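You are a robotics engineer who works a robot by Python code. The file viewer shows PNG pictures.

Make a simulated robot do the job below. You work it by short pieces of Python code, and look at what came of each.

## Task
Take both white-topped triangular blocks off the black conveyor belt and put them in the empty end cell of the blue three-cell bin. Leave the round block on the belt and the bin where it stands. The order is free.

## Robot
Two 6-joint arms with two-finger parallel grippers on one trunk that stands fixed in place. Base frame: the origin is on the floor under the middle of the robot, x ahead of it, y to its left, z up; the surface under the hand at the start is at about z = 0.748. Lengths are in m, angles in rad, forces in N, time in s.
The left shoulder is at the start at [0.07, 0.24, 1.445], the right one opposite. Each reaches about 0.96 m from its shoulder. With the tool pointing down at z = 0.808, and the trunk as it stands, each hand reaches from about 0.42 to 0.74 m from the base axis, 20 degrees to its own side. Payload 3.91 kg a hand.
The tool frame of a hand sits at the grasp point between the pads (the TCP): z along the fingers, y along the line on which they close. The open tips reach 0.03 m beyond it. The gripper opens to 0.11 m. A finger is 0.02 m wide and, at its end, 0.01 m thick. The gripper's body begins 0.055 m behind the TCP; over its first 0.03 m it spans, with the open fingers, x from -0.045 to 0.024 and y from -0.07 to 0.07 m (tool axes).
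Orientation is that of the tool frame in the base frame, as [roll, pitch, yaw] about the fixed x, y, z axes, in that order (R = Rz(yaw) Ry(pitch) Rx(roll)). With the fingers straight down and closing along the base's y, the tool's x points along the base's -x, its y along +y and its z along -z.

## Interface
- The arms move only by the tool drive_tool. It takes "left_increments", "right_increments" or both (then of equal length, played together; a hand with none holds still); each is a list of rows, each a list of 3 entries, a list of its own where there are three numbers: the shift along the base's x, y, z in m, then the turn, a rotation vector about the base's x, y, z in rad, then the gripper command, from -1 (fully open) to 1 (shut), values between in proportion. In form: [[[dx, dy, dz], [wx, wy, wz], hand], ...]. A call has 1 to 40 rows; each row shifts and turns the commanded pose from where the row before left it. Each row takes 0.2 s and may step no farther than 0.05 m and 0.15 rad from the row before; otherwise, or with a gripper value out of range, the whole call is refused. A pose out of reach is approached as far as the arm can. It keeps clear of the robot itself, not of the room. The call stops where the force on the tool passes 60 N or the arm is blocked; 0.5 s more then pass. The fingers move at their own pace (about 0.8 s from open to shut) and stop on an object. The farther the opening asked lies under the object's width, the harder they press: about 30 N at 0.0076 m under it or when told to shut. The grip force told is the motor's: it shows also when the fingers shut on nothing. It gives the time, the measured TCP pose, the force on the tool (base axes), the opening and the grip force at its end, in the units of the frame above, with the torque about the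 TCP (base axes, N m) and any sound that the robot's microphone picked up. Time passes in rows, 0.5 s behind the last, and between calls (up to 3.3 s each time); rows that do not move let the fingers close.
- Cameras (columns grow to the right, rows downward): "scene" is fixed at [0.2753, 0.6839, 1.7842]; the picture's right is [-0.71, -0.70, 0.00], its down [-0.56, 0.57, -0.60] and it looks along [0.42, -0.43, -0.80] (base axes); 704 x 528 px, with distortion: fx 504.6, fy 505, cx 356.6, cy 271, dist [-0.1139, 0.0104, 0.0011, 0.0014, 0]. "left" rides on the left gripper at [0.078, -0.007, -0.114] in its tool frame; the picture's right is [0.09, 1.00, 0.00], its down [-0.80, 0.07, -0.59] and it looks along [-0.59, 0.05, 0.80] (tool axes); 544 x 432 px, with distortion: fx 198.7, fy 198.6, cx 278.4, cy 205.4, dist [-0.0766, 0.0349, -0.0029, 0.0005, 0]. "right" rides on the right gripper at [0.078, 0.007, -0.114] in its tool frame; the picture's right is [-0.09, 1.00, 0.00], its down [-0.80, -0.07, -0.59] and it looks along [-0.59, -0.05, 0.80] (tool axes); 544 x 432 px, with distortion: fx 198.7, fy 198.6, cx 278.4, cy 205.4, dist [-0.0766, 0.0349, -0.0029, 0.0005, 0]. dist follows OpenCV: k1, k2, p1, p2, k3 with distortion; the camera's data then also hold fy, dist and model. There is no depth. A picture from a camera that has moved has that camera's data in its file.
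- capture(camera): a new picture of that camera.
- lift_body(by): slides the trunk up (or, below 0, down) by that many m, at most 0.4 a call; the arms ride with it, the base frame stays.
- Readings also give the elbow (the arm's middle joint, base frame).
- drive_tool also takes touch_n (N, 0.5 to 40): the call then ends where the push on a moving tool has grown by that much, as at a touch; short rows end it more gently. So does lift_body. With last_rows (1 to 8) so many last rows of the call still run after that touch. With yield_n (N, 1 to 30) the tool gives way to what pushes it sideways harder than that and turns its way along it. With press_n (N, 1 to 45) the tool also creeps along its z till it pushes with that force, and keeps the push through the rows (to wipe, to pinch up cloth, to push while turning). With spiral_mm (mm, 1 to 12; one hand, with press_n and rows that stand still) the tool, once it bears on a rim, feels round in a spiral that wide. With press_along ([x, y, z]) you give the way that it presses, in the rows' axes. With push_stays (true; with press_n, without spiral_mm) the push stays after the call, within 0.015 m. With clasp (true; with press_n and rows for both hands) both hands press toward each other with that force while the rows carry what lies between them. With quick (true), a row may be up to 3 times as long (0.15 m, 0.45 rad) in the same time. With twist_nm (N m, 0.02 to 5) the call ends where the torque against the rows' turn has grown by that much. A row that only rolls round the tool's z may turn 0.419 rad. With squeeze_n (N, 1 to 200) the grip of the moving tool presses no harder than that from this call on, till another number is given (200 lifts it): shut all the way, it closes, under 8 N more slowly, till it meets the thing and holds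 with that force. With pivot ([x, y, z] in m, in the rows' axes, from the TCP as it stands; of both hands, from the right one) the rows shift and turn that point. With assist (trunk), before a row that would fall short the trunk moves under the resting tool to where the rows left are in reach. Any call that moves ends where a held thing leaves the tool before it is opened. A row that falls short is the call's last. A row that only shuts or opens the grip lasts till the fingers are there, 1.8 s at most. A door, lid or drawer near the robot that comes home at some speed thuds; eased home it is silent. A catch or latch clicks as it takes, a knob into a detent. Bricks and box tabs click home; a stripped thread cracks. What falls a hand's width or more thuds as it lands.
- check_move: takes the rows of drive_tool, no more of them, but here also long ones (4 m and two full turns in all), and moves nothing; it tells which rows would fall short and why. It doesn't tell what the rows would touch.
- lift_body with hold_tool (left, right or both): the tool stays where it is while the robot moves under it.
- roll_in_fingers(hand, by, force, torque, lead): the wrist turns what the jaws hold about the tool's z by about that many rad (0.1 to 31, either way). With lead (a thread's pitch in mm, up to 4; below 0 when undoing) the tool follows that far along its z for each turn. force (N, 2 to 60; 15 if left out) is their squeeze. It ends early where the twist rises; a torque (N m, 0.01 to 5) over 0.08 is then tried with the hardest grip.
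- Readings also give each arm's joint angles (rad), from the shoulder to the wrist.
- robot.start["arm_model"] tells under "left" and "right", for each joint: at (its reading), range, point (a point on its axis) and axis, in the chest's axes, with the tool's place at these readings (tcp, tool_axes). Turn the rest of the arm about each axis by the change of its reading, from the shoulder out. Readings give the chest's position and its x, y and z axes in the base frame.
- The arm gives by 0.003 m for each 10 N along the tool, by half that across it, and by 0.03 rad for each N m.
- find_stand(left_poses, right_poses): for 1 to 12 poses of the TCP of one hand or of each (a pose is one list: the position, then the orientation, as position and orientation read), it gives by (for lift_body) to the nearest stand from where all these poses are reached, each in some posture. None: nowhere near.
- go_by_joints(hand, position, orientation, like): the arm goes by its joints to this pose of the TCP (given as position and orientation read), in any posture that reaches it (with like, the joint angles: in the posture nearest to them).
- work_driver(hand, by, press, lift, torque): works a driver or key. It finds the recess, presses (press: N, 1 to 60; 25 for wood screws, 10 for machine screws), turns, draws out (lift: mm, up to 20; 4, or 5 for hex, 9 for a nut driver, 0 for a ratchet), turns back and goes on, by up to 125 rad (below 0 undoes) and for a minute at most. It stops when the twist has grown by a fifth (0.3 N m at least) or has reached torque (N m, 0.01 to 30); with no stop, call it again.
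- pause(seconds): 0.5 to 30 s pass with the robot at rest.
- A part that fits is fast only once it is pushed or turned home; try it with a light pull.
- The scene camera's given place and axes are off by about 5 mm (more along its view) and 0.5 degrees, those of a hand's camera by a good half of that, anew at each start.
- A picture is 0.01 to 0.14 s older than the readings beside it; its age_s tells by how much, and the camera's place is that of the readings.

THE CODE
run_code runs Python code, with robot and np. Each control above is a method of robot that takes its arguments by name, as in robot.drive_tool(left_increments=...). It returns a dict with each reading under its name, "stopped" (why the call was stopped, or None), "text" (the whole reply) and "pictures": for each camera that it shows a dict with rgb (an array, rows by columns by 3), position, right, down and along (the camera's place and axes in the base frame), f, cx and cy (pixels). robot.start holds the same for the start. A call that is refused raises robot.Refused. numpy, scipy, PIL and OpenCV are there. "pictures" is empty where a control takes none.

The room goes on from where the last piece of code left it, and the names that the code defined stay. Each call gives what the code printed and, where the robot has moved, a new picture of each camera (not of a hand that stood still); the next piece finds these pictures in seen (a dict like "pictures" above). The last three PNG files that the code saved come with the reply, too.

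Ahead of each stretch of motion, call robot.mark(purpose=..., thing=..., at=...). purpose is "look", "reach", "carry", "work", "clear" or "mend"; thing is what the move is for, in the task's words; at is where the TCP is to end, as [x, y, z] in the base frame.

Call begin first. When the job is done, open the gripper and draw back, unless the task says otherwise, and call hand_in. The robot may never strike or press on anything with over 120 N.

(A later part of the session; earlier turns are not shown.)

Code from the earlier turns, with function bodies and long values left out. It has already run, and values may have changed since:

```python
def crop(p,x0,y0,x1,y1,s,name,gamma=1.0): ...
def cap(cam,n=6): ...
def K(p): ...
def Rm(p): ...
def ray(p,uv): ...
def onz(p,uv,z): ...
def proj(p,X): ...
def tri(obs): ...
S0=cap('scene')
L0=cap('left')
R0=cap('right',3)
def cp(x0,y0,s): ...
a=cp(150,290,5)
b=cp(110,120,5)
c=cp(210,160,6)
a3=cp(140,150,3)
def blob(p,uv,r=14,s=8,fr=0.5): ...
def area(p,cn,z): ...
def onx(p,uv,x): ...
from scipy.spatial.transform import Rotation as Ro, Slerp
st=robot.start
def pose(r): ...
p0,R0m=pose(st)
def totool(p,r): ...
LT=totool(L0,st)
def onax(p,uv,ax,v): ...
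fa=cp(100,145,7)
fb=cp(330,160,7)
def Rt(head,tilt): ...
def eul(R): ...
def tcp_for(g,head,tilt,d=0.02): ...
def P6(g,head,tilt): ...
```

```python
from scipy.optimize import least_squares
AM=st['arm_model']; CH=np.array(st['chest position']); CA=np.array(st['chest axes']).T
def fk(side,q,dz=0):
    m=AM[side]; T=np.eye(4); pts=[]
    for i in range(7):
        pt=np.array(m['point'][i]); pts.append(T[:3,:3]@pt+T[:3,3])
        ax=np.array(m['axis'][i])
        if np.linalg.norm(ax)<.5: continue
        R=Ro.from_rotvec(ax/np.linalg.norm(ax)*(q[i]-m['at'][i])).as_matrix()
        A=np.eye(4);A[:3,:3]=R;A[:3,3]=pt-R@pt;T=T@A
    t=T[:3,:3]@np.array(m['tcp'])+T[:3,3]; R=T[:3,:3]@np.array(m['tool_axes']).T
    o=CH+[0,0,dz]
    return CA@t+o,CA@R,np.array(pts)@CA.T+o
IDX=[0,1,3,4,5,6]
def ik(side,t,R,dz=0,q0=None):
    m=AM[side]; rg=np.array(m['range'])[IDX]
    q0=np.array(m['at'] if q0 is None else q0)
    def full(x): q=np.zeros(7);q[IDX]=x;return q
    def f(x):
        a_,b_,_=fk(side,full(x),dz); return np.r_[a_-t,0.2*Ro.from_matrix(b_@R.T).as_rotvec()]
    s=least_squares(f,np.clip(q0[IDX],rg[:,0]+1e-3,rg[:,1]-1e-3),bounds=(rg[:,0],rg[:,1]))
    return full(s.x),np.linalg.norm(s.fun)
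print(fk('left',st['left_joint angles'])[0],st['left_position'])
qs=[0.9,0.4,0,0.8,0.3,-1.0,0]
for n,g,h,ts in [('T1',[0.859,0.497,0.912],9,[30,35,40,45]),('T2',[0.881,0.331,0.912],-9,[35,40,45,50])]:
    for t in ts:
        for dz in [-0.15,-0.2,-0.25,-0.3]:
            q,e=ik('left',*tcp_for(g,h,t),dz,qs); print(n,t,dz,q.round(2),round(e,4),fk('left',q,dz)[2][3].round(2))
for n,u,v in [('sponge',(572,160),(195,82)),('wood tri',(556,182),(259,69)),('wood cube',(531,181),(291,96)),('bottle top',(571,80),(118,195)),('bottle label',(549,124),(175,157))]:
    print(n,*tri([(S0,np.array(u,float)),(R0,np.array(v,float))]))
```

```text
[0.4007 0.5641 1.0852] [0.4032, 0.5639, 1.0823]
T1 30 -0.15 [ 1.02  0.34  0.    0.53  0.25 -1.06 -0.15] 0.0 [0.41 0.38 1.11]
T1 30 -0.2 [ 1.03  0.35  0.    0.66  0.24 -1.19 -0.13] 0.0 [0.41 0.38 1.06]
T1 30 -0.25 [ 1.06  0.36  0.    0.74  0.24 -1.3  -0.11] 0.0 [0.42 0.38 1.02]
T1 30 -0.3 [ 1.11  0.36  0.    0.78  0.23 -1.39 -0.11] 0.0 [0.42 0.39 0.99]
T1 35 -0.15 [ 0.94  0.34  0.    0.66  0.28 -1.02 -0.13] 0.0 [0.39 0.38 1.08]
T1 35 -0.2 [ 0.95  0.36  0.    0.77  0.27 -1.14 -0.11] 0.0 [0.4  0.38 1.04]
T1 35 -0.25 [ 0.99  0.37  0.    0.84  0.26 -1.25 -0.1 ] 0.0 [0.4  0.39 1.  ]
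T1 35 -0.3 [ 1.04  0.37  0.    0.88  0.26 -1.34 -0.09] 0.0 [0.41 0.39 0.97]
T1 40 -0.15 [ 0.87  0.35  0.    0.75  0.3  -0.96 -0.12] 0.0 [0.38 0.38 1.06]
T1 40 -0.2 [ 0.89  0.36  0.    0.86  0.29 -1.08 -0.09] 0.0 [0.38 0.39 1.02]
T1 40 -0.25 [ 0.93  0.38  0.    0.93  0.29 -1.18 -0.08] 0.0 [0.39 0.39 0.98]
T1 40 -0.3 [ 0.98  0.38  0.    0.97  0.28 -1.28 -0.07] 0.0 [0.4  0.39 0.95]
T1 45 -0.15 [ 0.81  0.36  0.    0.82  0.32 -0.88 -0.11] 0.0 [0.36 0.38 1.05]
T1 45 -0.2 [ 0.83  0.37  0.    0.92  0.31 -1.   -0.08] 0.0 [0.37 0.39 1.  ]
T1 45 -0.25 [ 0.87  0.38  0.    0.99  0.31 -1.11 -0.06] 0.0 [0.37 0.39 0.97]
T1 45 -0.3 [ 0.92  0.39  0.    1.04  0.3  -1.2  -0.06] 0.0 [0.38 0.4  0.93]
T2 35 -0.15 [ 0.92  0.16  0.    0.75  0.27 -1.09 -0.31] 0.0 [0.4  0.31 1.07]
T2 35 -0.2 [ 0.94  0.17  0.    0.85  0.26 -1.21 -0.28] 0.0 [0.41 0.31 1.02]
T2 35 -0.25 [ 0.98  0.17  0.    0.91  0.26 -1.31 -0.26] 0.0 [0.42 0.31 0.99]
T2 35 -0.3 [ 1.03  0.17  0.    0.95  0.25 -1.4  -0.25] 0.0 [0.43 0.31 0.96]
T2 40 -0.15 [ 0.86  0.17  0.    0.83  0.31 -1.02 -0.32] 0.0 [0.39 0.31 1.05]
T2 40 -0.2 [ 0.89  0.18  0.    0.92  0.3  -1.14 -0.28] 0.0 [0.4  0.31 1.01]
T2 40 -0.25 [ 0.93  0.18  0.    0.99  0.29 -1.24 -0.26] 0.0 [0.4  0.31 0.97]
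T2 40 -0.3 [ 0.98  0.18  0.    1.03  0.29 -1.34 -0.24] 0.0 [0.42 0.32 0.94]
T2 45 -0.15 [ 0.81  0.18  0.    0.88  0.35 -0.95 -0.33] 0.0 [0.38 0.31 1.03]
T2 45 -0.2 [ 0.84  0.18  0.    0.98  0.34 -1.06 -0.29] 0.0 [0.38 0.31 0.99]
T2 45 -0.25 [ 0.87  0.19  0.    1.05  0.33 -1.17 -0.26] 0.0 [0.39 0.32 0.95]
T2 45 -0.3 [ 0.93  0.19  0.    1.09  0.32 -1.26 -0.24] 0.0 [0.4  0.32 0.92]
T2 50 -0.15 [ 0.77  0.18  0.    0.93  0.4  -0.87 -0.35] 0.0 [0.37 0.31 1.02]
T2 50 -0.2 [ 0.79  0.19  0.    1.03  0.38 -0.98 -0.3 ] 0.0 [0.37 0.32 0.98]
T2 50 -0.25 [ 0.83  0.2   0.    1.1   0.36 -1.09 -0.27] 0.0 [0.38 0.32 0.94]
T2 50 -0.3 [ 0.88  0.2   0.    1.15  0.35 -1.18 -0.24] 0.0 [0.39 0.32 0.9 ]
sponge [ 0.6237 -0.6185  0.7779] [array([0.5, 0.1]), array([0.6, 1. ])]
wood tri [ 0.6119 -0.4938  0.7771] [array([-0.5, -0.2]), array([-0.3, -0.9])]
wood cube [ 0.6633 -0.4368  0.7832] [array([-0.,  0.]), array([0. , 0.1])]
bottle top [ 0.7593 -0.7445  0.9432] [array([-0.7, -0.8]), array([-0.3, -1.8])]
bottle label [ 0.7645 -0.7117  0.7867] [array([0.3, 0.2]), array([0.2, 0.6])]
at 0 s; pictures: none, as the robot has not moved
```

```python
from scipy.optimize import differential_evolution
from scipy.spatial import ConvexHull
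SD=41.;HT=SD*.866
def clipz(poly,zm):
    out=[]
    for i in range(len(poly)):
        p,q=poly[i],poly[(i+1)%len(poly)]
        if p[1]<=zm: out.append(p)
        if (p[1]-zm)*(q[1]-zm)<0: out.append(p+(q-p)*(zm-p[1])/(q[1]-p[1]))
    return np.array(out)
def fing(tilt,gz,d,zm,op):
    t=np.radians(tilt); ez=np.array([np.sin(t),-np.cos(t)]); ex=np.array([-np.cos(t),-np.sin(t)])
    o=np.array([0,gz])-d*ez; out=[]
    for z0,z1,th,w in [(0,30,10,10),(-55,0,15,11)]:
        pl=clipz([o+ez*z0+ex*w,o+ez*z1+ex*w,o+ez*z1-ex*w,o+ez*z0-ex*w],zm)
        if len(pl)==0: continue
        u0,u1=pl[:,0].min(),pl[:,0].max()
        for s in (1,-1):
            v0,v1=s*HT/2,s*(HT/2+th+op); out.append(np.array([[u0,v0],[u1,v0],[u1,v1],[u0,v1]]))
    return out
TB=np.array([[0,-HT/2],[SD/2,HT/2],[-SD/2,HT/2]])
def tf(Pn,x):
    h=np.radians(x[2]);return Pn@np.array([[np.cos(h),np.sin(h)],[-np.sin(h),np.cos(h)]])+x[:2]
def sep(A,B):
    E=np.r_[np.roll(A,1,0)-A,np.roll(B,1,0)-B];N=E[:,::-1]*[1,-1];N/=np.linalg.norm(N,axis=1)[:,None]+1e-9
    a_,b_=A@N.T,B@N.T
    return np.maximum(a_.min(0)-b_.max(0),b_.min(0)-a_.max(0)).max()
HW=np.array([35,37.])
def solve(t1,t2,h1,h2,gz=22,d=21,drop=0,seed=0):
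    W1=np.vstack([TB]+fing(t1,gz,d,47,2));W2=np.vstack([TB]+fing(t2,gz+drop,d,47,2));F2=[TB]+fing(t2,gz+drop,d,31,2)
    def cl(x):
        B=tf(TB,x[:3])
        return [(HW-np.abs(tf(W1,x[:3]))).min(),(HW-np.abs(tf(W2,x[3:]))).min(),min(sep(B,tf(F,x[3:])) for F in F2)]
    r=differential_evolution(lambda x:-min(cl(x)),[(-20,20),(-20,20),h1,(-20,20),(-20,20),h2],seed=seed,maxiter=150,popsize=12,tol=1e-3,polish=False)
    return r.x.round(1),np.round(cl(r.x),1)
for t1,t2 in [(40,30)]:
    for h1,h2 in [((-30,30),(-30,30)),((-60,0),(20,100)),((20,100),(-60,0)),((-30,30),(100,180)),((-70,0),(100,180)),((30,100),(-120,-60))]:
        print(t1,t2,h1,h2,*solve(t1,t2,h1,h2))
for t in (30,40):
    for h in [-120,-90,-60,-30,0,30,60,90,120,150,180]:
        q,e=ik('left',*tcp_for([0.624,0.596,0.861],h,t),-0.2,[0.3,0.8,0,1.5,0.6,-1.3,np.radians(h)*0.8]); print(t,h,q.round(2),round(e,4),fk('left',q,-0.2)[2][3].round(2))
```

```text
40 30 (-30, 30) (-30, 30) [ 11.6  -7.7 -30.  -11.1   5.4   0. ] [-3.2 -3.2 -3.2]
40 30 (-60, 0) (20, 100) [ 11.2   4.9  -0.   -1.8 -12.5  90. ] [-2.7 -2.7 -2.7]
40 30 (20, 100) (-60, 0) [-2.8 -4.2 90.  17.   4.8 -0. ] [-2.6 -2.6 -2.6]
40 30 (-30, 30) (100, 180) [ 12.7  -0.7   0.  -12.6   0.7 180. ] [1.5 1.5 1.5]
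40 30 (-70, 0) (100, 180) [ 12.8  -0.7  -0.  -10.9   0.7 180. ] [1.5 1.5 1.5]
40 30 (30, 100) (-120, -60) [  0.1  10.4  90.   -0.1 -14.8 -90. ] [0.2 0.2 0.2]
30 -120 [ 1.19  0.61  0.    0.1   0.43 -1.82 -2.71] 0.0063 [0.39 0.48 1.14]
30 -90 [ 0.87  0.7   0.    0.59  0.88 -1.85 -2.06] 0.0 [0.32 0.5  1.06]
30 -60 [ 0.59  0.79  0.    0.96  1.16 -1.62 -1.42] 0.0 [0.25 0.53 1.02]
30 -30 [ 0.38  0.85  0.    1.25  1.15 -1.35 -0.78] 0.0 [0.19 0.55 1.  ]
30 0 [ 0.28  0.84  0.    1.43  0.87 -1.24 -0.11] 0.0 [0.17 0.54 0.99]
30 30 [ 0.31  0.74  0.    1.51  0.49 -1.37  0.47] 0.0 [0.18 0.52 0.96]
30 60 [ 0.42  0.6   0.    1.46  0.15 -1.58  0.91] 0.0 [0.23 0.47 0.94]
30 90 [ 0.56  0.49  0.    1.29 -0.1  -1.77  1.3 ] 0.0 [0.28 0.43 0.95]
30 120 [ 0.73  0.45  0.    1.02 -0.2  -1.91  1.71] 0.0 [0.33 0.42 0.98]
30 150 [ 0.92  0.45  0.    0.67 -0.16 -1.96  2.17] 0.0 [0.38 0.42 1.04]
30 180 [ 1.22  0.48  0.    0.1  -0.08 -1.82  2.65] 0.0032 [0.42 0.43 1.14]
40 -120 [ 1.17  0.63  0.    0.1   0.51 -1.89 -2.7 ] 0.0303 [0.38 0.48 1.14]
40 -90 [ 1.12  0.69  0.    0.1   0.81 -1.79 -2.28] 0.0013 [0.36 0.5  1.13]
40 -60 [ 0.58  0.81  0.    0.88  1.35 -1.58 -1.5 ] 0.0 [0.24 0.54 1.02]
40 -30 [ 0.29  0.9   0.    1.25  1.36 -1.16 -0.86] 0.0 [0.16 0.56 1.01]
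40 0 [ 0.16  0.89  0.    1.49  0.93 -0.99 -0.07] 0.0 [0.13 0.56 0.99]
40 30 [ 0.21  0.75  0.    1.59  0.39 -1.19  0.57] 0.0 [0.15 0.52 0.96]
40 60 [ 0.35  0.56  0.    1.52 -0.03 -1.49  0.95] 0.0 [0.21 0.46 0.93]
40 90 [ 0.53  0.44  0.    1.31 -0.31 -1.72  1.29] 0.0 [0.28 0.41 0.94]
40 120 [ 0.75  0.39  0.    0.96 -0.42 -1.89  1.69] 0.0 [0.34 0.39 0.98]
40 150 [ 1.05  0.39  0.    0.39 -0.36 -1.91  2.18] 0.0 [0.41 0.4  1.08]
40 180 [ 1.21  0.46  0.    0.1  -0.16 -1.89  2.64] 0.0264 [0.42 0.42 1.13]
at 0 s; pictures: none, as the robot has not moved
```

```python
def fing2(tilt,zc,uc,zm,op):
    # lowest pad corner at (uc, zc) in the block's frame
    t=np.radians(tilt); ez=np.array([np.sin(t),-np.cos(t)]); ex=np.array([-np.cos(t),-np.sin(t)])
    o=np.array([uc,zc])-30*ez-10*ex; out=[]
    for z0,z1,th,w in [(0,30,10,10),(-55,0,15,11)]:
        pl=clipz([o+ez*z0+ex*w,o+ez*z1+ex*w,o+ez*z1-ex*w,o+ez*z0-ex*w],zm)
        if len(pl)==0: continue
        u0,u1=pl[:,0].min(),pl[:,0].max()+1e-3
        for s in (1,-1):
            v0,v1=s*HT/2,s*(HT/2+th+op); out.append(np.array([[u0,v0],[u1,v0],[u1,v1],[u0,v1]]))
    return out
from scipy.optimize import linprog
def best(h1,h2,W1,W2,F2):
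    A=tf(W1,np.array([0,0,h1]));B=tf(W2,np.array([0,0,h2]));T=tf(TB,np.array([0,0,h1]));Fs=[tf(F,np.array([0,0,h2])) for F in F2]
    g=np.arange(-45,45.1,1.0);D=np.stack(np.meshgrid(g,g),-1).reshape(-1,2)
    cl=np.full(len(D),99.)
    for F in Fs:
        E=np.r_[np.roll(T,1,0)-T,np.roll(F,1,0)-F];N=E[:,::-1]*[1,-1];N/=np.linalg.norm(N,axis=1)[:,None]
        a_,b_=T@N.T,F@N.T;d=D@N.T
        cl=np.minimum(cl,np.maximum(a_.min(0)-b_.max(0)-d,b_.min(0)+d-a_.max(0)).max(1))
    lo=np.minimum(A.min(0),B.min(0)+D);hi=np.maximum(A.max(0),B.max(0)+D)
    cl=np.minimum(cl,(HW-(hi-lo)/2).min(1));i=cl.argmax();o=-(lo[i]+hi[i])/2
    return cl[i],o,o+D[i]
hs=list(range(-75,136,15))
for t1,t2,d1,d2 in [(40,30,0,0),(40,30,0,9),(40,30,0,18),(40,30,9,9),(30,40,0,9)]:
    W1=np.vstack([TB]+fing2(t1,14+d1,-1,47,1.5));W2=np.vstack([TB]+fing2(t2,14+d2,-2,47,1.5));F2=[TB]+fing2(t2,14+d2,-2,31,1.5)
    print(t1,t2,d1,d2);print('     ',' '.join('%5d'%h for h in hs))
    for h1 in hs: print('%5d'%h1,' '.join('%5.1f'%best(h1,h2,W1,W2,F2)[0] for h2 in hs))
```

```text
40 30 0 0
        -75   -60   -45   -30   -15     0    15    30    45    60    75    90   105   120   135
  -75  -4.4  -5.9  -5.2  -4.5  -1.5  -1.4  -5.1  -5.4  -4.7  -3.4  -1.4  -1.4  -1.4  -1.9  -2.7
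  -60  -6.4  -8.5  -8.0  -6.4  -4.3  -3.6  -4.4  -6.8  -6.8  -5.5  -3.7  -3.6  -3.6  -3.6  -3.6
  -45  -7.1  -9.9  -9.6  -8.2  -5.3  -3.1  -3.1  -6.1  -7.5  -6.9  -5.2  -3.2  -3.1  -3.2  -3.1
  -30  -5.7  -8.5  -9.9  -8.6  -6.2  -2.2  -3.8  -3.8  -6.4  -7.0  -5.9  -3.6  -3.4  -4.0  -3.3
  -15  -2.9  -5.7  -7.5  -7.9  -5.9  -2.6  -4.4  -5.1  -4.2  -5.1  -4.6  -3.2  -3.3  -4.2  -4.0
    0  -1.1  -1.9  -3.6  -4.4  -4.5  -2.8  -3.9  -5.0  -4.5  -2.5  -2.2  -1.4  -3.3  -4.2  -4.0
   15  -3.0  -4.4  -4.2  -5.4  -5.6  -3.8  -5.4  -6.4  -5.9  -4.1  -0.8  -0.1  -4.0  -5.4  -5.5
   30  -4.4  -6.2  -6.8  -6.5  -7.2  -5.2  -7.2  -8.6  -8.2  -6.4  -3.4  -1.6  -3.2  -6.4  -7.6
   45  -4.6  -6.9  -8.2  -7.9  -5.9  -5.4  -7.8  -9.8  -9.6  -8.1  -5.1  -3.1  -3.1  -5.4  -7.4
   60  -3.6  -5.5  -6.9  -7.0  -6.3  -4.2  -6.1  -8.9  -9.9  -8.5  -5.7  -3.6  -4.5  -4.2  -6.3
   75  -1.4  -4.1  -5.5  -5.8  -6.1  -3.7  -2.9  -5.7  -7.5  -7.9  -5.7  -2.3  -2.9  -5.3  -4.0
   90  -0.5  -1.9  -3.5  -3.8  -3.8  -1.9  -1.1  -1.5  -3.3  -3.9  -4.2  -2.3  -2.9  -4.4  -4.7
  105  -1.4  -1.9  -2.7  -3.4  -3.2  -2.7  -3.0  -3.9  -3.7  -4.4  -5.1  -3.3  -4.4  -5.9  -5.2
  120  -3.6  -3.6  -3.6  -4.0  -4.1  -3.8  -4.4  -6.0  -6.1  -5.0  -6.1  -5.0  -6.4  -8.5  -8.0
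  135  -3.1  -3.2  -3.1  -3.4  -3.6  -3.7  -4.7  -6.7  -7.5  -7.2  -5.3  -5.0  -7.1  -9.9  -9.6
40 30 0 9
        -75   -60   -45   -30   -15     0    15    30    45    60    75    90   105   120   135
  -75  -2.9  -3.3  -2.4  -1.8  -1.4  -1.4  -3.2  -5.2  -4.7  -3.2  -1.4  -1.4  -1.4  -1.4  -2.7
  -60  -4.7  -5.7  -5.2  -3.6  -3.6  -3.6  -3.6  -5.3  -6.2  -5.5  -3.6  -3.6  -3.6  -3.6  -3.6
  -45  -5.6  -7.1  -6.9  -5.5  -3.1  -3.1  -3.1  -3.6  -5.4  -5.8  -4.7  -3.1  -3.1  -3.2  -3.1
  -30  -4.9  -6.9  -7.2  -5.9  -3.5  -1.6  -2.1  -1.6  -3.5  -4.2  -3.8  -3.0  -3.4  -4.0  -3.3
  -15  -2.9  -5.7  -6.4  -5.5  -3.6  -1.5  -1.9  -2.4  -1.4  -2.3  -2.3  -2.7  -3.3  -4.2  -4.0
    0  -1.1  -1.6  -3.6  -4.4  -3.2  -1.5  -2.2  -2.3  -1.6   0.2   0.2  -0.7  -3.2  -4.2  -4.0
   15  -3.0  -4.4  -4.2  -5.4  -4.1  -2.6  -3.2  -3.6  -2.9  -1.5   0.6   0.6  -1.9  -4.2  -4.9
   30  -3.9  -5.7  -6.8  -6.2  -5.2  -4.3  -5.2  -5.9  -5.5  -3.6  -1.6  -1.6  -1.6  -3.9  -5.4
   45  -4.1  -5.9  -7.2  -7.4  -4.8  -4.3  -6.1  -7.0  -6.9  -5.1  -3.1  -3.1  -3.1  -3.1  -4.7
   60  -3.6  -5.5  -6.9  -7.0  -5.6  -3.6  -5.4  -7.1  -7.0  -5.7  -3.6  -3.6  -3.6  -3.6  -3.8
   75  -1.4  -4.1  -5.5  -5.8  -4.8  -3.0  -2.9  -5.7  -7.1  -5.4  -3.1  -1.4  -1.4  -2.4  -2.0
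   90   0.7  -1.7  -3.5  -3.8  -3.4  -1.4  -1.1  -1.5  -3.3  -3.9  -2.7  -1.2  -1.4  -1.4  -1.8
  105  -1.4  -1.4  -2.7  -3.4  -3.2  -2.0  -3.0  -3.9  -3.7  -4.4  -4.1  -2.0  -2.9  -3.3  -2.4
  120  -3.6  -3.6  -3.6  -4.0  -4.1  -3.6  -4.4  -6.0  -6.1  -5.0  -5.2  -3.8  -4.7  -5.7  -5.2
  135  -3.1  -3.2  -3.1  -3.4  -3.4  -3.1  -4.7  -6.7  -7.5  -6.8  -4.8  -3.8  -5.6  -7.1  -6.9
40 30 0 18
        -75   -60   -45   -30   -15     0    15    30    45    60    75    90   105   120   135
  -75  -2.9  -2.5  -1.4  -1.4  -1.4  -1.4  -1.4  -1.4  -1.5  -1.4  -1.4  -1.4  -1.4  -1.4  -2.7
  -60  -4.7  -5.3  -3.9  -3.6  -3.6  -3.6  -3.6  -3.6  -3.6  -3.6  -3.6  -3.6  -3.6  -3.6  -3.6
  -45  -5.6  -6.7  -5.5  -4.2  -3.1  -3.1  -3.1  -3.1  -3.2  -4.2  -3.6  -3.1  -3.1  -3.2  -3.1
  -30  -4.9  -5.8  -5.9  -4.6  -2.3  -1.6  -1.6  -1.6  -2.1  -3.2  -2.7  -3.0  -3.4  -4.0  -3.3
  -15  -2.9  -4.0  -5.1  -4.3  -2.3  -1.5  -1.9  -1.5  -0.0  -1.2  -0.9  -2.2  -3.3  -3.7  -3.0
    0  -1.1  -1.4  -2.4  -2.6  -1.5  -1.5  -2.1  -1.6  -0.2   1.4   1.7   0.6  -1.1  -1.7  -1.5
   15  -2.2  -2.4  -1.3  -2.1  -1.6  -2.0  -3.0  -2.8  -1.6   0.1   0.6   0.6  -0.2  -1.3  -1.5
   30  -3.9  -4.7  -4.1  -2.7  -2.9  -3.5  -4.8  -5.1  -4.1  -2.3  -1.6  -1.6  -1.6  -2.0  -2.4
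   45  -4.1  -5.7  -6.0  -4.5  -3.2  -4.0  -5.6  -6.2  -5.5  -3.8  -3.1  -3.1  -3.1  -3.1  -3.1
   60  -3.6  -5.5  -6.8  -5.5  -4.1  -3.6  -4.3  -5.7  -5.9  -4.4  -3.6  -3.6  -3.6  -3.6  -3.6
   75  -1.4  -4.1  -5.5  -5.7  -4.4  -2.8  -2.2  -3.8  -4.3  -3.6  -1.7  -1.4  -1.4  -1.4  -1.4
   90   0.7  -1.7  -2.9  -3.2  -2.5  -1.1  -1.1  -1.1  -2.2  -2.2  -1.2  -1.2  -1.4  -1.1   0.6
  105  -1.4  -1.4  -2.7  -3.4  -3.2  -2.0  -2.2  -2.4  -1.4  -2.1  -1.6  -2.0  -2.9  -2.5  -1.4
  120  -3.6  -3.6  -3.6  -4.0  -3.9  -3.6  -4.0  -5.0  -4.1  -3.6  -3.6  -3.8  -4.7  -5.3  -3.9
  135  -3.1  -3.2  -3.1  -3.4  -3.2  -3.1  -4.7  -6.4  -6.0  -4.9  -3.7  -3.8  -5.6  -6.7  -5.5
40 30 9 9
        -75   -60   -45   -30   -15     0    15    30    45    60    75    90   105   120   135
  -75  -2.6  -3.3  -2.4  -1.8  -0.4  -0.7  -3.2  -4.8  -4.5  -3.2  -0.8  -0.4  -0.4  -1.0  -2.7
  -60  -4.6  -5.7  -5.2  -3.6  -2.2  -1.7  -2.4  -5.3  -5.7  -5.0  -3.2  -1.7  -1.7  -1.7  -3.2
  -45  -5.1  -7.1  -6.9  -5.5  -2.8  -1.7  -1.0  -3.6  -5.0  -5.0  -4.0  -2.5  -2.6  -3.2  -2.2
  -30  -4.0  -6.8  -7.2  -5.9  -3.5  -1.3  -2.1  -1.2  -3.2  -3.6  -3.2  -3.0  -3.4  -4.0  -3.3
  -15  -1.1  -3.9  -5.7  -5.5  -3.6  -1.5  -1.9  -2.2  -1.1  -2.1  -1.9  -2.2  -3.3  -4.2  -4.0
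    0   0.2  -0.1  -1.9  -2.6  -2.7  -1.5  -2.2  -2.3  -1.6   0.2   0.2  -0.7  -3.2  -4.2  -4.0
   15  -1.6  -2.4  -2.3  -3.2  -3.7  -2.5  -3.2  -3.6  -2.9  -1.5   1.4   0.7  -1.9  -4.2  -4.4
   30  -3.4  -4.8  -5.0  -4.2  -4.5  -3.8  -5.2  -5.9  -5.5  -3.6  -1.2   0.3  -1.4  -3.9  -4.8
   45  -3.7  -5.9  -6.8  -6.0  -3.7  -3.7  -5.7  -7.0  -6.9  -5.1  -2.4  -0.6  -0.5  -2.4  -4.3
   60  -3.1  -5.5  -6.9  -6.9  -4.6  -2.1  -4.3  -6.8  -7.0  -5.7  -3.3  -1.7  -1.7  -1.7  -2.6
   75  -1.1  -3.9  -5.5  -5.7  -4.4  -2.2  -1.1  -3.8  -5.5  -5.4  -3.1  -1.1  -1.2  -2.1  -1.7
   90   0.7  -1.7  -3.5  -3.8  -3.4  -1.4  -0.3  -0.6  -1.3  -2.2  -1.9  -1.2  -1.4  -1.4  -1.8
  105  -0.4  -1.0  -2.7  -3.4  -3.2  -1.2  -1.6  -2.3  -1.5  -2.4  -3.0  -2.0  -2.6  -3.3  -2.4
  120  -1.7  -1.7  -3.2  -4.0  -3.6  -2.4  -3.4  -4.3  -4.3  -2.8  -3.7  -3.3  -4.6  -5.7  -5.2
  135  -2.6  -3.2  -2.2  -3.4  -3.1  -2.2  -3.7  -5.5  -5.8  -5.0  -2.7  -3.2  -5.1  -7.1  -6.9
30 40 0 9
        -75   -60   -45   -30   -15     0    15    30    45    60    75    90   105   120   135
  -75  -3.9  -5.8  -6.1  -4.5  -2.0  -1.5  -3.5  -4.7  -4.7  -3.3  -1.4  -0.5  -0.6  -1.7  -2.7
  -60  -5.3  -7.8  -8.8  -7.3  -4.5  -1.9  -4.5  -5.9  -6.4  -5.7  -4.1  -2.1  -1.9  -1.9  -3.2
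  -45  -4.8  -7.6  -9.2  -8.8  -6.2  -2.3  -3.3  -6.2  -6.7  -6.9  -5.8  -3.7  -2.8  -3.2  -2.2
  -30  -3.1  -5.9  -7.7  -8.1  -6.8  -3.1  -4.1  -4.2  -5.9  -6.9  -5.9  -4.0  -3.5  -3.9  -3.3
  -15  -0.5  -3.2  -4.8  -5.7  -5.8  -2.9  -3.6  -4.3  -3.8  -5.1  -4.5  -2.8  -3.0  -3.8  -3.5
    0  -0.4  -1.7  -1.2  -1.9  -2.3  -2.4  -2.8  -4.6  -4.6  -2.8  -2.3  -1.3  -2.7  -3.7  -3.8
   15  -1.0  -1.8  -1.6  -2.5  -3.4  -3.6  -4.6  -6.5  -6.6  -4.9  -1.5  -0.3  -3.5  -5.2  -5.3
   30  -2.7  -4.2  -4.3  -3.6  -4.7  -5.0  -6.0  -8.1  -9.1  -7.5  -4.4  -0.0  -3.5  -6.3  -7.2
   45  -3.3  -5.2  -6.2  -5.8  -3.8  -4.2  -5.3  -7.7  -9.2  -8.6  -5.9  -1.8  -2.4  -5.3  -7.5
   60  -2.7  -5.2  -6.7  -6.4  -4.8  -2.4  -3.6  -6.2  -7.4  -8.1  -6.6  -2.6  -3.1  -3.6  -5.8
   75  -0.6  -3.3  -4.8  -5.2  -4.6  -2.3  -0.6  -3.0  -4.6  -5.3  -4.9  -2.4  -3.1  -4.1  -3.8
   90  -0.4  -1.7  -2.8  -3.4  -3.2  -1.7  -0.2  -0.2  -0.7  -1.7  -2.0  -1.9  -2.8  -4.5  -4.0
  105  -0.6  -1.7  -2.7  -3.6  -3.5  -1.8  -1.0  -1.4  -0.7  -1.7  -2.6  -2.9  -3.9  -5.8  -6.1
  120  -1.9  -1.9  -3.2  -4.1  -4.4  -3.0  -2.7  -3.7  -3.6  -2.1  -3.4  -4.0  -5.3  -7.8  -8.8
  135  -2.8  -3.2  -2.2  -3.4  -3.8  -3.1  -3.3  -5.1  -5.2  -4.4  -3.1  -3.4  -4.8  -7.6  -9.2
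at 0 s; pictures: none, as the robot has not moved
```

```python
for t1,t2,d1,d2 in [(50,30,0,0),(50,30,12,4)]:
    W1=np.vstack([TB]+fing2(t1,17+d1,-1,47,1.5));W2=np.vstack([TB]+fing2(t2,18+d2,-2,47,1.5));F2=[TB]+fing2(t2,18+d2,-2,31,1.5)
    for h1,h2 in [(90,-90),(90,-80),(90,-70),(100,-70),(0,180),(0,60),(15,75),(15,90),(90,150),(90,30),(0,-60)]:
        print(d1,d2,h1,h2,best(h1,h2,W1,W2,F2))
PS={'T2':([0.881,0.331,0.914],-9,50),'T1':([0.859,0.497,0.916],9,30),'B2':([0.624,0.61,0.862],90,50),'B1':([0.624,0.582,0.866],-90,30)}
for k,v in PS.items():
    print(k,robot.find_stand(left_poses=[P6(*v)])['text'])
    t,R=tcp_for(*v)
    print('   ',robot.check_move(left_increments=[[list(t-p0),list(Ro.from_matrix(R@R0m.T).as_rotvec()),-1]])['text'])
    for dz in [-0.15,-0.2,-0.25,-0.3]:
        q,e=ik('left',t,R,dz,[0.7,0.5,0,1.0,0.3,-1.3,np.radians(v[1])]); print('   ',dz,q.round(2),round(e,4),fk('left',q,dz)[2][[3,5]].round(2).tolist())
print(robot.find_stand(left_poses=[P6(*v) for v in PS.values()])['text'])
print('laptop hinge',onz(S0,a(270,765),0.775),'top',onax(S0,a(60,485),1,0.665))
print('cube top',[onz(S0,a(*u),0.90) for u in [(385,492),(455,468),(495,528),(425,555)]])
```

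```text
0 0 90 -90 (np.float64(0.7469999999999999), array([-0. , 15.5]), array([  0. , -15.5]))
0 0 90 -80 (np.float64(0.5290684393898033), array([-0.2179, 15.8342]), array([  2.7821, -16.1658]))
0 0 90 -70 (np.float64(-0.8609261633157672), array([ 1.1318, 16.9513]), array([  3.1318, -13.0487]))
0 0 100 -70 (np.float64(-0.9295169030890307), array([-4.7996, 20.6484]), array([  3.2004, -13.3516]))
0 0 0 180 (np.float64(1.7469999999999999), array([12.5, -1. ]), array([-12.5,   1. ]))
0 0 0 60 (np.float64(-1.9956948662889946), array([16.0564,  4.5528]), array([ 3.0564, -4.4472]))
0 0 15 75 (np.float64(-0.22876415520028104), array([16.007 ,  5.8801]), array([ 3.007 , -9.1199]))
0 0 15 90 (np.float64(-0.16288230525395875), array([10.8077,  5.8379]), array([  0.8077, -16.1621]))
0 0 90 150 (np.float64(-2.26362023394201), array([-2.5528, 17.0564]), array([2.4472, 2.0564]))
0 0 90 30 (np.float64(-3.1514633897186357), array([-3.8212, -1.8431]), array([10.1788,  7.1569]))
0 0 0 -60 (np.float64(-3.6514633897186357), array([-0.3431,  6.3212]), array([  5.6569, -12.6788]))
12 4 90 -90 (np.float64(3.0), array([ 2.5, 13.5]), array([ -2.5, -13.5]))
12 4 90 -80 (np.float64(2.8088186029945277), array([-2.6081, 13.3342]), array([  0.3919, -13.6658]))
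12 4 90 -70 (np.float64(0.5486883346288849), array([-4.238 , 15.9513]), array([  0.762 , -12.0487]))
12 4 100 -70 (np.float64(1.7017113828907497), array([-2.4308, 18.1484]), array([  0.5692, -10.8516]))
12 4 0 180 (np.float64(2.0), array([12.5, -1. ]), array([-12.5,   1. ]))
12 4 0 60 (np.float64(0.9442245962155624), array([13.5254,  6.8028]), array([-0.4746, -7.1972]))
12 4 15 75 (np.float64(1.4263626607346094), array([12.1439,  4.06  ]), array([  0.1439, -11.94  ]))
12 4 15 90 (np.float64(0.5875092613836301), array([9.    , 5.0875]), array([  0.    , -15.9125]))
12 4 90 150 (np.float64(0.44422459621556243), array([-5.3028, 14.5254]), array([ 5.6972, -1.4746]))
12 4 90 30 (np.float64(0.7363652396945106), array([ -4.8212, -12.7715]), array([6.1788, 2.2285]))
12 4 0 -60 (np.float64(0.7769200792768274), array([-11.7715,   6.8212]), array([ 1.2285, -8.1788]))
T2 by: -0.4
    every row is in reach
    -0.15 [ 0.77  0.18  0.    0.93  0.4  -0.87 -0.35] 0.0 [[0.37, 0.31, 1.02], [0.72, 0.36, 1.05]]
    -0.2 [ 0.79  0.19  0.    1.03  0.38 -0.98 -0.3 ] 0.0 [[0.37, 0.32, 0.98], [0.72, 0.36, 1.05]]
    -0.25 [ 0.83  0.2   0.    1.1   0.36 -1.09 -0.27] 0.0 [[0.38, 0.32, 0.94], [0.72, 0.36, 1.05]]
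    -0.3 [ 0.88  0.2   0.    1.15  0.35 -1.19 -0.24] 0.0 [[0.39, 0.32, 0.91], [0.72, 0.36, 1.05]]
T1 by: -0.3
    left hand would fall short: row 1 (row 1: the arm is stretched; short by 0.039 m and 0.052 rad; the last pose is in reach with the trunk moved by -0.1 m; with assist the robot looks for a place from which the rows are in reach)
    -0.15 [ 1.02  0.34  0.    0.55  0.25 -1.07 -0.15] 0.0 [[0.41, 0.38, 1.11], [0.76, 0.48, 1.1]]
    -0.2 [ 1.03  0.35  0.    0.67  0.24 -1.2  -0.12] 0.0 [[0.41, 0.38, 1.06], [0.76, 0.48, 1.1]]
    -0.25 [ 1.06  0.36  0.    0.74  0.23 -1.31 -0.11] 0.0 [[0.42, 0.38, 1.03], [0.76, 0.48, 1.1]]
    -0.3 [ 1.11  0.36  0.    0.78  0.22 -1.4  -0.11] 0.0 [[0.42, 0.39, 0.99], [0.76, 0.48, 1.1]]
B2 by: -0.3
    every row is in reach
    -0.15 [ 0.5   0.38  0.    1.18 -0.53 -1.55  1.38] 0.0 [[0.27, 0.39, 0.97], [0.62, 0.45, 1.0]]
    -0.2 [ 0.51  0.4   0.    1.28 -0.51 -1.64  1.31] 0.0 [[0.27, 0.4, 0.93], [0.62, 0.45, 1.0]]
    -0.25 [ 0.55  0.43  0.    1.36 -0.5  -1.73  1.24] 0.0 [[0.28, 0.41, 0.89], [0.62, 0.45, 1.0]]
    -0.3 [ 0.6   0.45  0.    1.42 -0.49 -1.81  1.16] 0.0 [[0.3, 0.42, 0.85], [0.62, 0.45, 1.0]]
B1 by: -0.4
    left hand would fall short: row 1 (row 1: the arm is stretched; short by 0.033 m and 0.192 rad; the last pose is in reach with the trunk moved by -0.1 m; with assist the robot looks for a place from which the rows are in reach)
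    -0.15 [ 0.84  0.66  0.    0.54  0.87 -1.77 -2.1 ] 0.0 [[0.32, 0.49, 1.09], [0.62, 0.69, 1.05]]
    -0.2 [ 0.82  0.69  0.    0.69  0.93 -1.87 -2.  ] 0.0 [[0.31, 0.5, 1.04], [0.62, 0.69, 1.05]]
    -0.25 [ 0.84  0.72  0.    0.79  0.96 -1.96 -1.92] 0.0 [[0.31, 0.51, 1.0], [0.62, 0.69, 1.05]]
    -0.3 [ 0.85  0.75  0.    0.88  1.02 -2.01 -1.84] 0.008 [[0.31, 0.52, 0.96], [0.62, 0.69, 1.05]]
by: -0.4
laptop hinge [0.72   0.6743 0.775 ] top [0.9905 0.665  0.6016]
cube top [array([0.7192, 0.5815, 0.9   ]), array([0.7081, 0.5564, 0.9   ]), array([0.6783, 0.5608, 0.9   ]), array([0.6885, 0.5862, 0.9   ])]
at 0 s; pictures: scene
```

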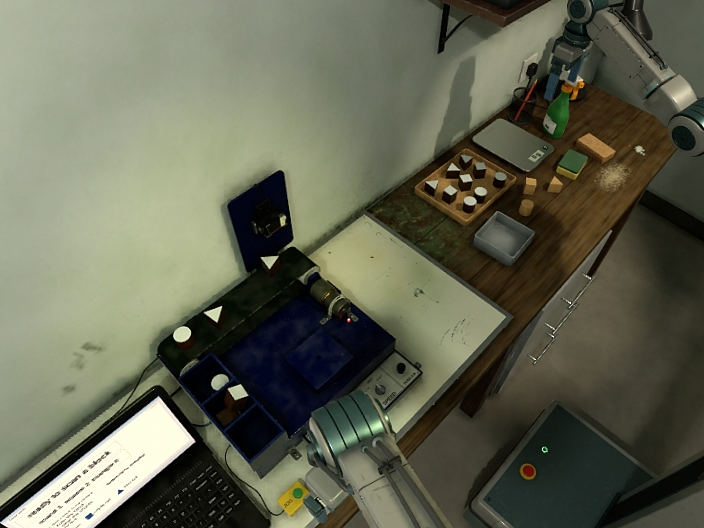

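```python
from scipy.interpolate import PchipInterpolator
from scipy.spatial.transform import RotationSpline
def gc(w): return float(np.clip(1-w/0.055,-1,1))
def rows_to(cur,wps,g,step=0.035,rstep=0.11,nmin=2):
    t0,Ra=pose(cur) if isinstance(cur,dict) else cur
    T=np.array([t0]+[w[0] for w in wps]); Rs=Ro.from_matrix([Ra]+[w[1] for w in wps])
    d=np.maximum(np.linalg.norm(np.diff(T,axis=0),axis=1)/step,(Rs[1:]*Rs[:-1].inv()).magnitude()/rstep)+1e-6
    s=np.r_[0,np.cumsum(d)]; fp=PchipInterpolator(s,T); fr=Slerp(s,Rs)
    n=max(nmin,int(np.ceil(s[-1]*1.1)))
    while True:
        u=np.linspace(0,1,n+1); u=np.clip((u-0.35*np.sin(2*np.pi*u)/(2*np.pi))*s[-1],0,s[-1])
        X=fp(u);Q=fr(u); dX=np.diff(X,axis=0); dQ=(Q[1:]*Q[:-1].inv()).as_rotvec()
        if np.linalg.norm(dX,axis=1).max()<0.049 and np.linalg.norm(dQ,axis=1).max()<0.148: break
        n+=1
    return [[dX[i].tolist(),dQ[i].tolist(),g] for i in range(n)]
def show(r):
    print('stopped',r['stopped'],'pos',r['left_position'],'ori',r['left_orientation'],'F',r['left_wrist_force'],'w',r['left_width'],'gf',r['left_grasp_force'],'q',r['left_joint angles'])
robot.mark(purpose='reach',thing='white-topped triangular block under the belt camera',at=[0.863,0.334,0.934])
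r=robot.lift_body(by=-0.17,hold_tool='left'); print(r['text'])
if not r['stopped']:
    rows=rows_to(r,[(np.array([0.60,0.47,1.04]),Rt(-4,24))],gc(0.085))
    print(len(rows),robot.check_move(left_increments=rows)['text'])
    r=robot.drive_tool(left_increments=rows); show(r)
    r1=r; L1=cap('left',4)
```

```text
clock: 0.9
left_position: [0.4037, 0.564, 1.0819]
left_orientation: [-3.141, -0.004, -3.142]
left_wrist_force: [0.0, -0.3, 0.0]
left_moment: [-0.02, -0.02, -0.01]
left_width: 0.1101
left_grasp_force: 0.1
left_joint angles: [-0.463, 1.566, 0.0, 1.868, 1.421, -1.133, 0.328]
left_elbow: [0.0898, 0.6478, 1.4287]
left hand out of reach, approached as far as the arm can: row 1
right_position: [0.6848, -0.4623, 1.0996]
right_orientation: [-3.14, -0.004, -3.142]
right_wrist_force: [0.8, -0.2, 0.8]
right_moment: [-0.01, 0.03, 0.01]
right_width: 0.1102
right_grasp_force: 0.1
right_joint angles: [0.761, 0.4, 0.0, 1.148, 0.305, -1.934, -0.173]
right_elbow: [0.3432, -0.3959, 1.1835]
trunk travel left (down, up): [-0.936, 0.004]
chest position: [0.0028, 0.0001, 1.4399]
chest axes: [[1.0, 0.0, -0.0031], [0.0, 1.0, -0.0005], [0.0031, 0.0005, 1.0]]
7 every row is in reach
stopped None pos [0.5961, 0.4685, 1.0412] ori [-3.138, 0.424, 3.069] F [0.2, 0.0, 0.4] w 0.0848 gf 0.1 q [0.236, 0.63, 0.0, 1.658, 0.653, -1.449, -0.019]
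at 4 s; pictures: scene, right, left
```

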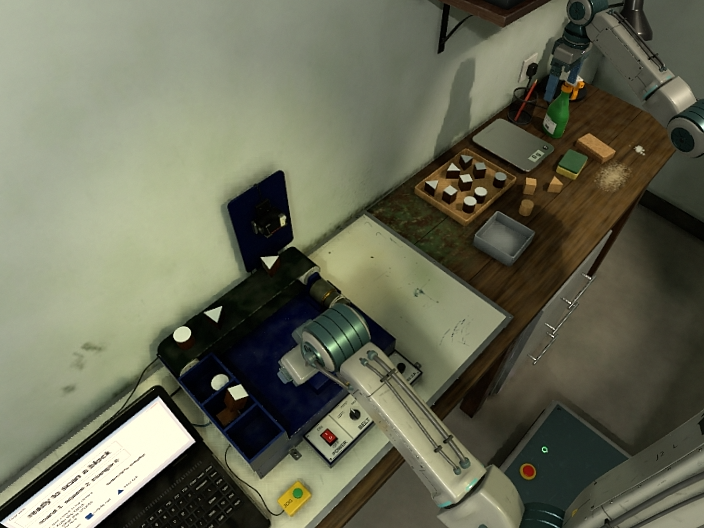

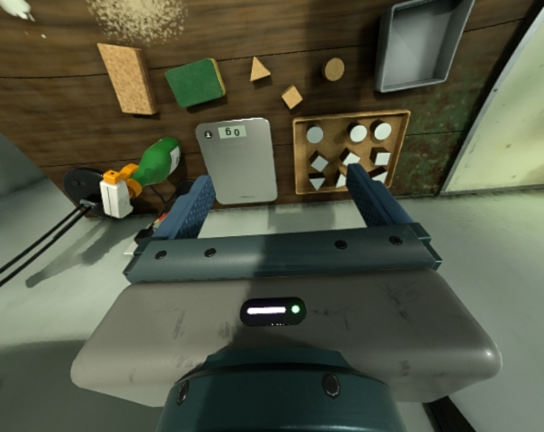

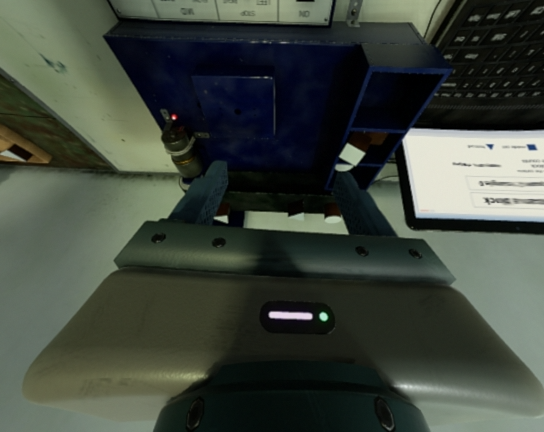

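```python
crop(L1,320,30,470,200,6,'a.png',0.45)
crop(L1,190,180,360,240,6,'b.png',0.6)
S1=cap('scene',6)
crop(S1,215,392,295,472,12,'c.png',0.5)
```

```text
at 4 s; pictures: a.png, b.png, c.png
```

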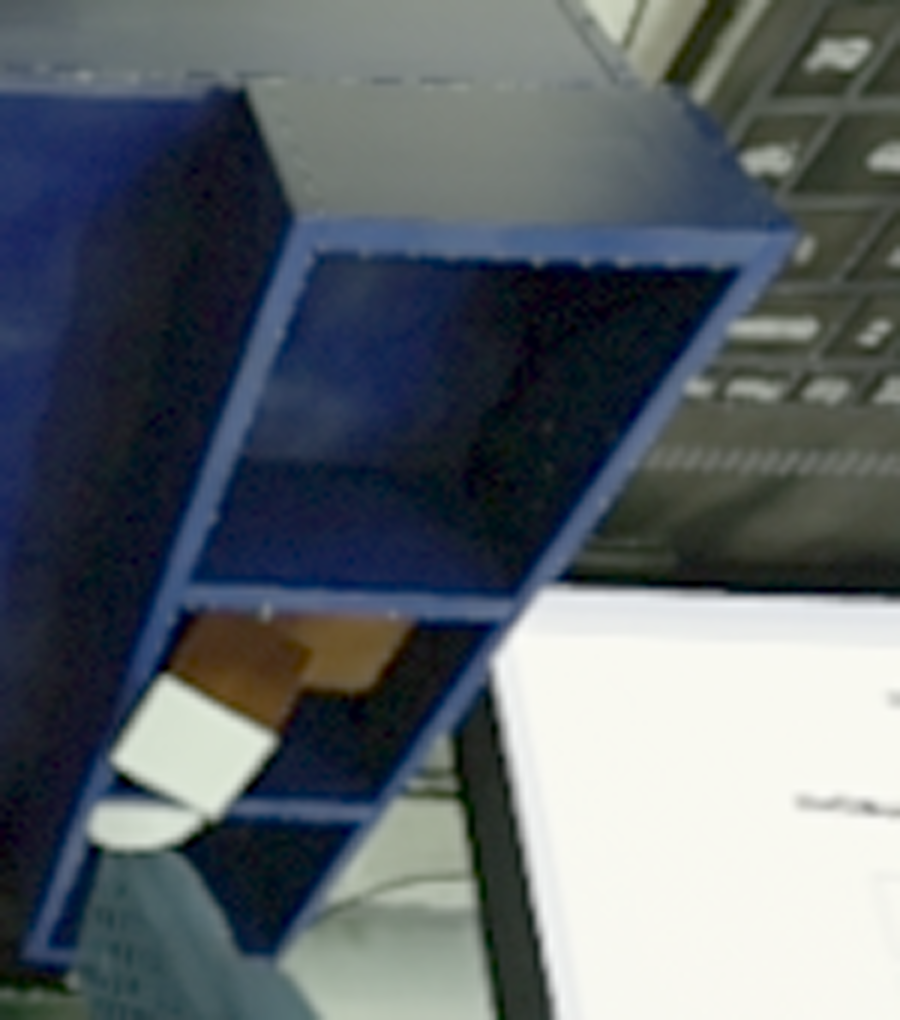

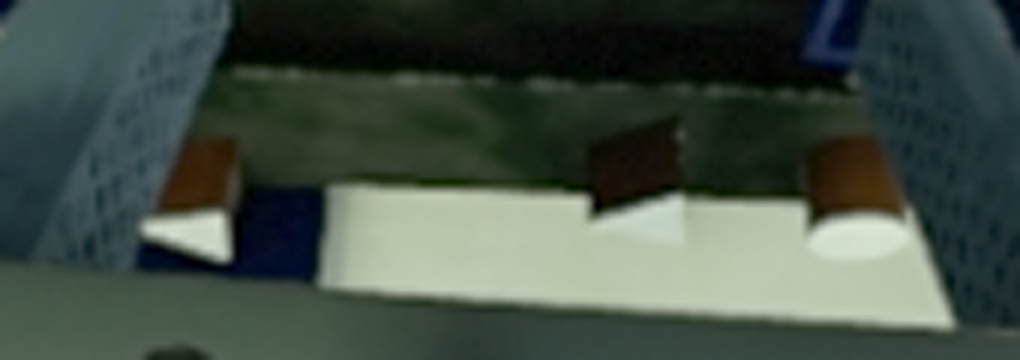

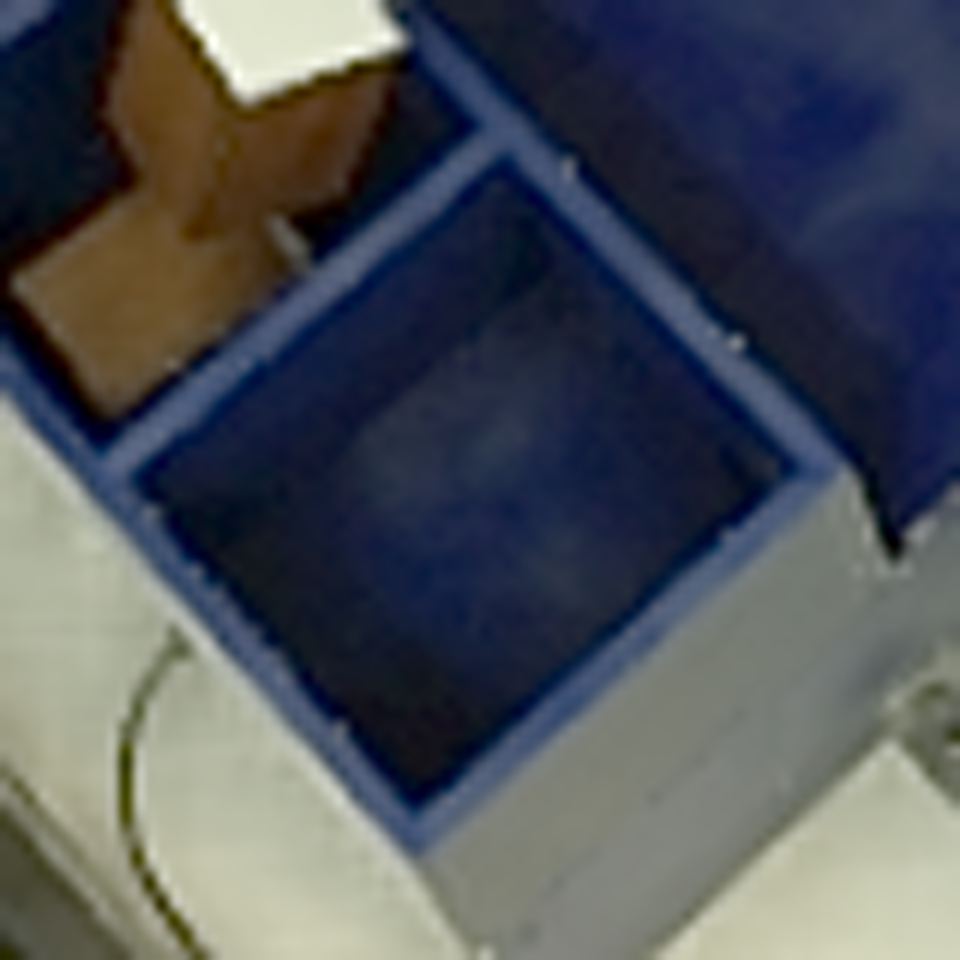

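```python
la=cp(320,30,6); lb=cp(190,180,6); s12=cp(215,392,12)
OB={
'in_n-':[(S0,s12(802,468)),(L1,la(316,249)),(L0,b(797,499))],
'in_n+':[(S0,s12(416,814)),(L1,la(745,267)),(L0,b(978,505))],
'in_f-':[(S0,s12(503,150)),(L1,la(189,584))],
'in_f+':[(S0,s12(128,481)),(L1,la(519,598))],
'out_n-':[(S0,s12(848,468)),(L1,la(297,213)),(L0,b(781,484))],
'out_n+':[(S0,s12(417,860)),(L1,la(798,230)),(L0,b(991,494))],
'bot_n-':[(S0,s12(893,568)),(L1,la(241,84))],
'out_ff-':[(S0,a(308,311)),(L1,la(22,960))],
'cube1':[(S0,a(385,492)),(L1,la(217,821))],
'cube2':[(S0,a(455,468)),(L1,la(108,760))],
'cube3':[(S0,a(495,528)),(L1,la(166,670))],
'cube4':[(S0,a(425,555)),(L1,la(281,736))],
'T1a':[(S0,a(268,116)),(L1,lb(685,247))],
'T1b':[(S0,a(363,79)),(L1,lb(590,222))],
'T1c':[(S0,a(337,167)),(L1,lb(684,191))],
'T1c_foot':[(S0,a(351,198)),(L1,lb(679,114))],
'T2a':[(S0,c(299,583)),(L1,lb(234,266))],
'T2b':[(S0,c(416,571)),(L1,lb(128,225))],
'T2c':[(S0,c(358,657)),(L1,lb(227,206))],
'T2c_foot':[(S0,c(369,702)),(L1,lb(235,135))],
'round':[(S0,a(161,222)),(L1,lb(858,236))],
'green':[(S0,a(740,1015)),(L0,b(917,219))],
'knob':[(S0,a3(783,653)),(L0,b(181,241))],
}
for k,o in OB.items(): print(k,*tri(o))
print('floor far edge',onx(L1,la(350,462),0.66),onx(S0,s12(450,345),0.66))
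```

```text
in_n- [0.5851 0.5607 0.8935] [array([0.3, 0.3]), array([-0.3,  1.4]), array([ 0. , -0.2])]
in_n+ [0.5861 0.6353 0.8909] [array([0.5, 0.6]), array([-1.4,  0.4]), array([0.4, 0.5])]
in_f- [0.6568 0.561  0.8914] [array([0.1, 0.8]), array([-0.7,  0.9])]
in_f+ [0.6553 0.6353 0.8927] [array([0.2, 0.8]), array([-0.7,  0.9])]
out_n- [0.5804 0.5551 0.8916] [array([0.7, 0.4]), array([-1.1,  1.2]), array([0.6, 0.1])]
out_n+ [0.5805 0.6396 0.8907] [array([0.5, 0.8]), array([-1.6,  0.3]), array([0.4, 0.7])]
bot_n- [0.5801 0.5545 0.8439] [array([0.2, 0.4]), array([-0.3,  0.9])]
out_ff- [0.8087 0.555  0.8897] [array([ 0., -0.]), array([ 0., -0.])]
cube1 [0.7129 0.5835 0.9107] [array([-0. ,  0.6]), array([-0.5,  0.5])]
cube2 [0.71   0.5564 0.8941] [array([-0. ,  0.6]), array([-0.6,  0.5])]
cube3 [0.6787 0.5614 0.8955] [array([0.1, 1. ]), array([-1. ,  1.1])]
cube4 [0.6823 0.5881 0.9109] [array([0. , 0.7]), array([-0.6,  0.7])]
T1a [0.8653 0.5212 0.9336] [array([-0.1,  0.2]), array([-0.1,  0.1])]
T1b [0.852  0.4849 0.9323] [array([-0.6,  1. ]), array([-1. ,  0.4])]
T1c [0.8269 0.5157 0.9315] [array([-0.2,  0.5]), array([-0.4,  0.2])]
T1c_foot [0.8311 0.5147 0.8998] [array([-0.3,  0.7]), array([-0.7,  0.4])]
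T2a [0.8942 0.3525 0.9353] [array([-0.4,  0.3]), array([-0.5,  0. ])]
T2b [0.8717 0.3171 0.9303] [array([-0.4,  0.2]), array([-0.4,  0. ])]
T2c [0.8585 0.3561 0.9275] [array([-0.5,  0.4]), array([-0.6,  0.1])]
T2c_foot [0.8606 0.3542 0.8969] [array([-0.3,  0.3]), array([-0.4,  0. ])]
round [0.856  0.5804 0.9318] [array([-0.2,  0.5]), array([-0.4,  0.2])]
green [0.5092 0.6049 0.788 ] [array([-0. ,  0.3]), array([-0.2,  0.2])]
knob [0.5417 0.2768 0.7988] [array([0.1, 0. ]), array([0.2, 0.1])]
floor far edge [0.66   0.6123 0.8363] [0.66   0.5806 0.8409]
at 4 s; pictures: none, as the robot has not moved
```

```python
rc=robot.capture(camera='left'); print(rc['text']); print(L1['position'],rc['pictures']['left']['position'])
robot.mark(purpose='reach',thing='white-topped triangular block under the belt camera',at=[0.858,0.338,0.942])
r=robot.lift_body(by=-0.165,hold_tool='left'); print(r['text'])
if not r['stopped'] and r['chest position'][2]<1.3:
    rows=rows_to(r,[(np.array([0.77,0.365,1.0]),Rt(-9,50))],gc(0.075))
    print(len(rows),robot.check_move(left_increments=rows)['text'])
    r=robot.drive_tool(left_increments=rows); show(r)
    r2=r
```

```text
taken
[0.479  0.4716 1.1139] [0.479  0.4716 1.1139]
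clock: 6.9
left_position: [0.5962, 0.4687, 1.0415]
left_orientation: [-3.138, 0.424, 3.069]
left_wrist_force: [-1.2, -1.0, -0.1]
left_moment: [-0.01, 0.0, -0.01]
left_width: 0.0848
left_grasp_force: 0.0
left_joint angles: [0.454, 0.759, 0.0, 1.817, 0.81, -1.77, 0.112]
left_elbow: [0.2185, 0.5221, 1.0153]
right_position: [0.6848, -0.4638, 0.9356]
right_orientation: [-3.14, -0.004, -3.142]
right_wrist_force: [0.0, 0.9, 0.1]
right_moment: [-0.01, 0.01, 0.01]
right_width: 0.1102
right_grasp_force: 0.0
right_joint angles: [0.759, 0.4, 0.0, 1.154, 0.305, -1.937, -0.171]
right_elbow: [0.3457, -0.4006, 1.0155]
trunk travel left (down, up): [-0.771, 0.169]
chest position: [0.0048, 0.0008, 1.2745]
chest axes: [[1.0, 0.0, -0.0034], [0.0, 1.0, -0.0004], [0.0034, 0.0004, 1.0]]
7 every row is in reach
stopped None pos [0.7698, 0.3649, 1.0004] ori [3.137, 0.868, 2.991] F [-0.3, 1.0, -0.2] w 0.0748 gf 0.1 q [0.583, 0.328, 0.0, 1.506, 0.456, -1.229, -0.162]
at 9 s; pictures: scene, right, left
```

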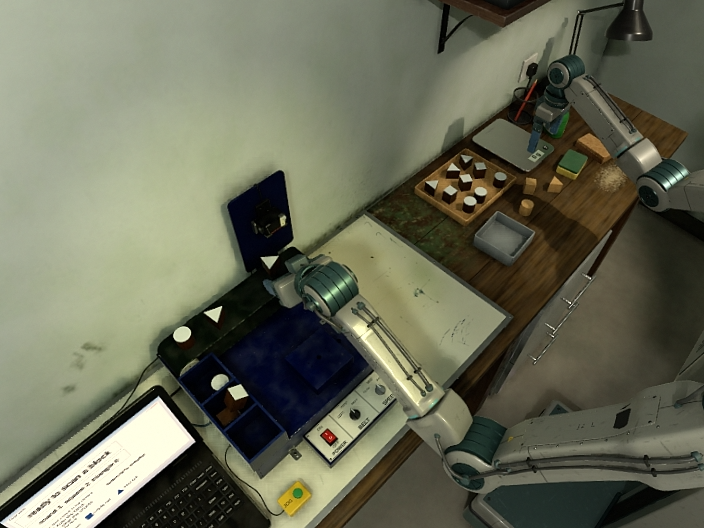

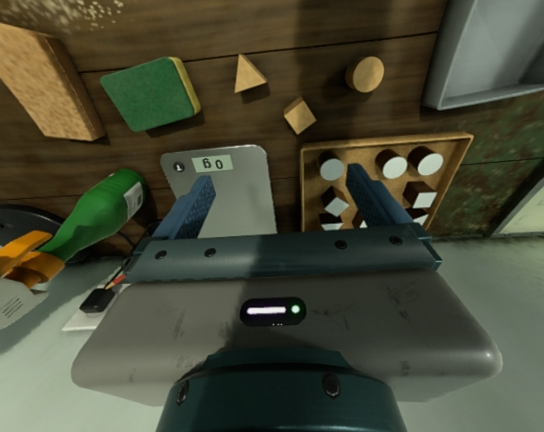

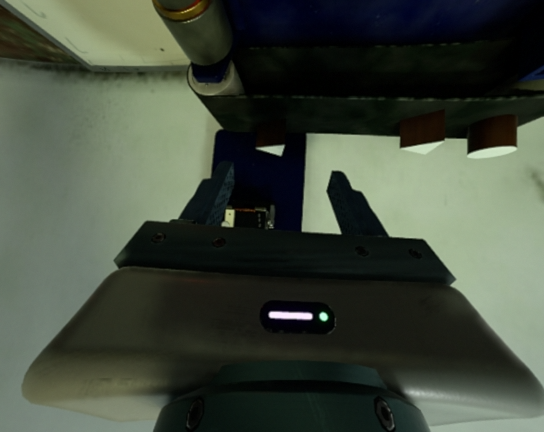

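```python
L2=cap('left',8); S2=cap('scene',4)
crop(L2,200,110,320,240,8,'a.png',0.45)
crop(L2,385,95,535,170,7,'b.png',0.5)
crop(S2,240,230,370,340,7,'c.png',0.5)
```

```text
at 9 s; pictures: a.png, b.png, c.png
```

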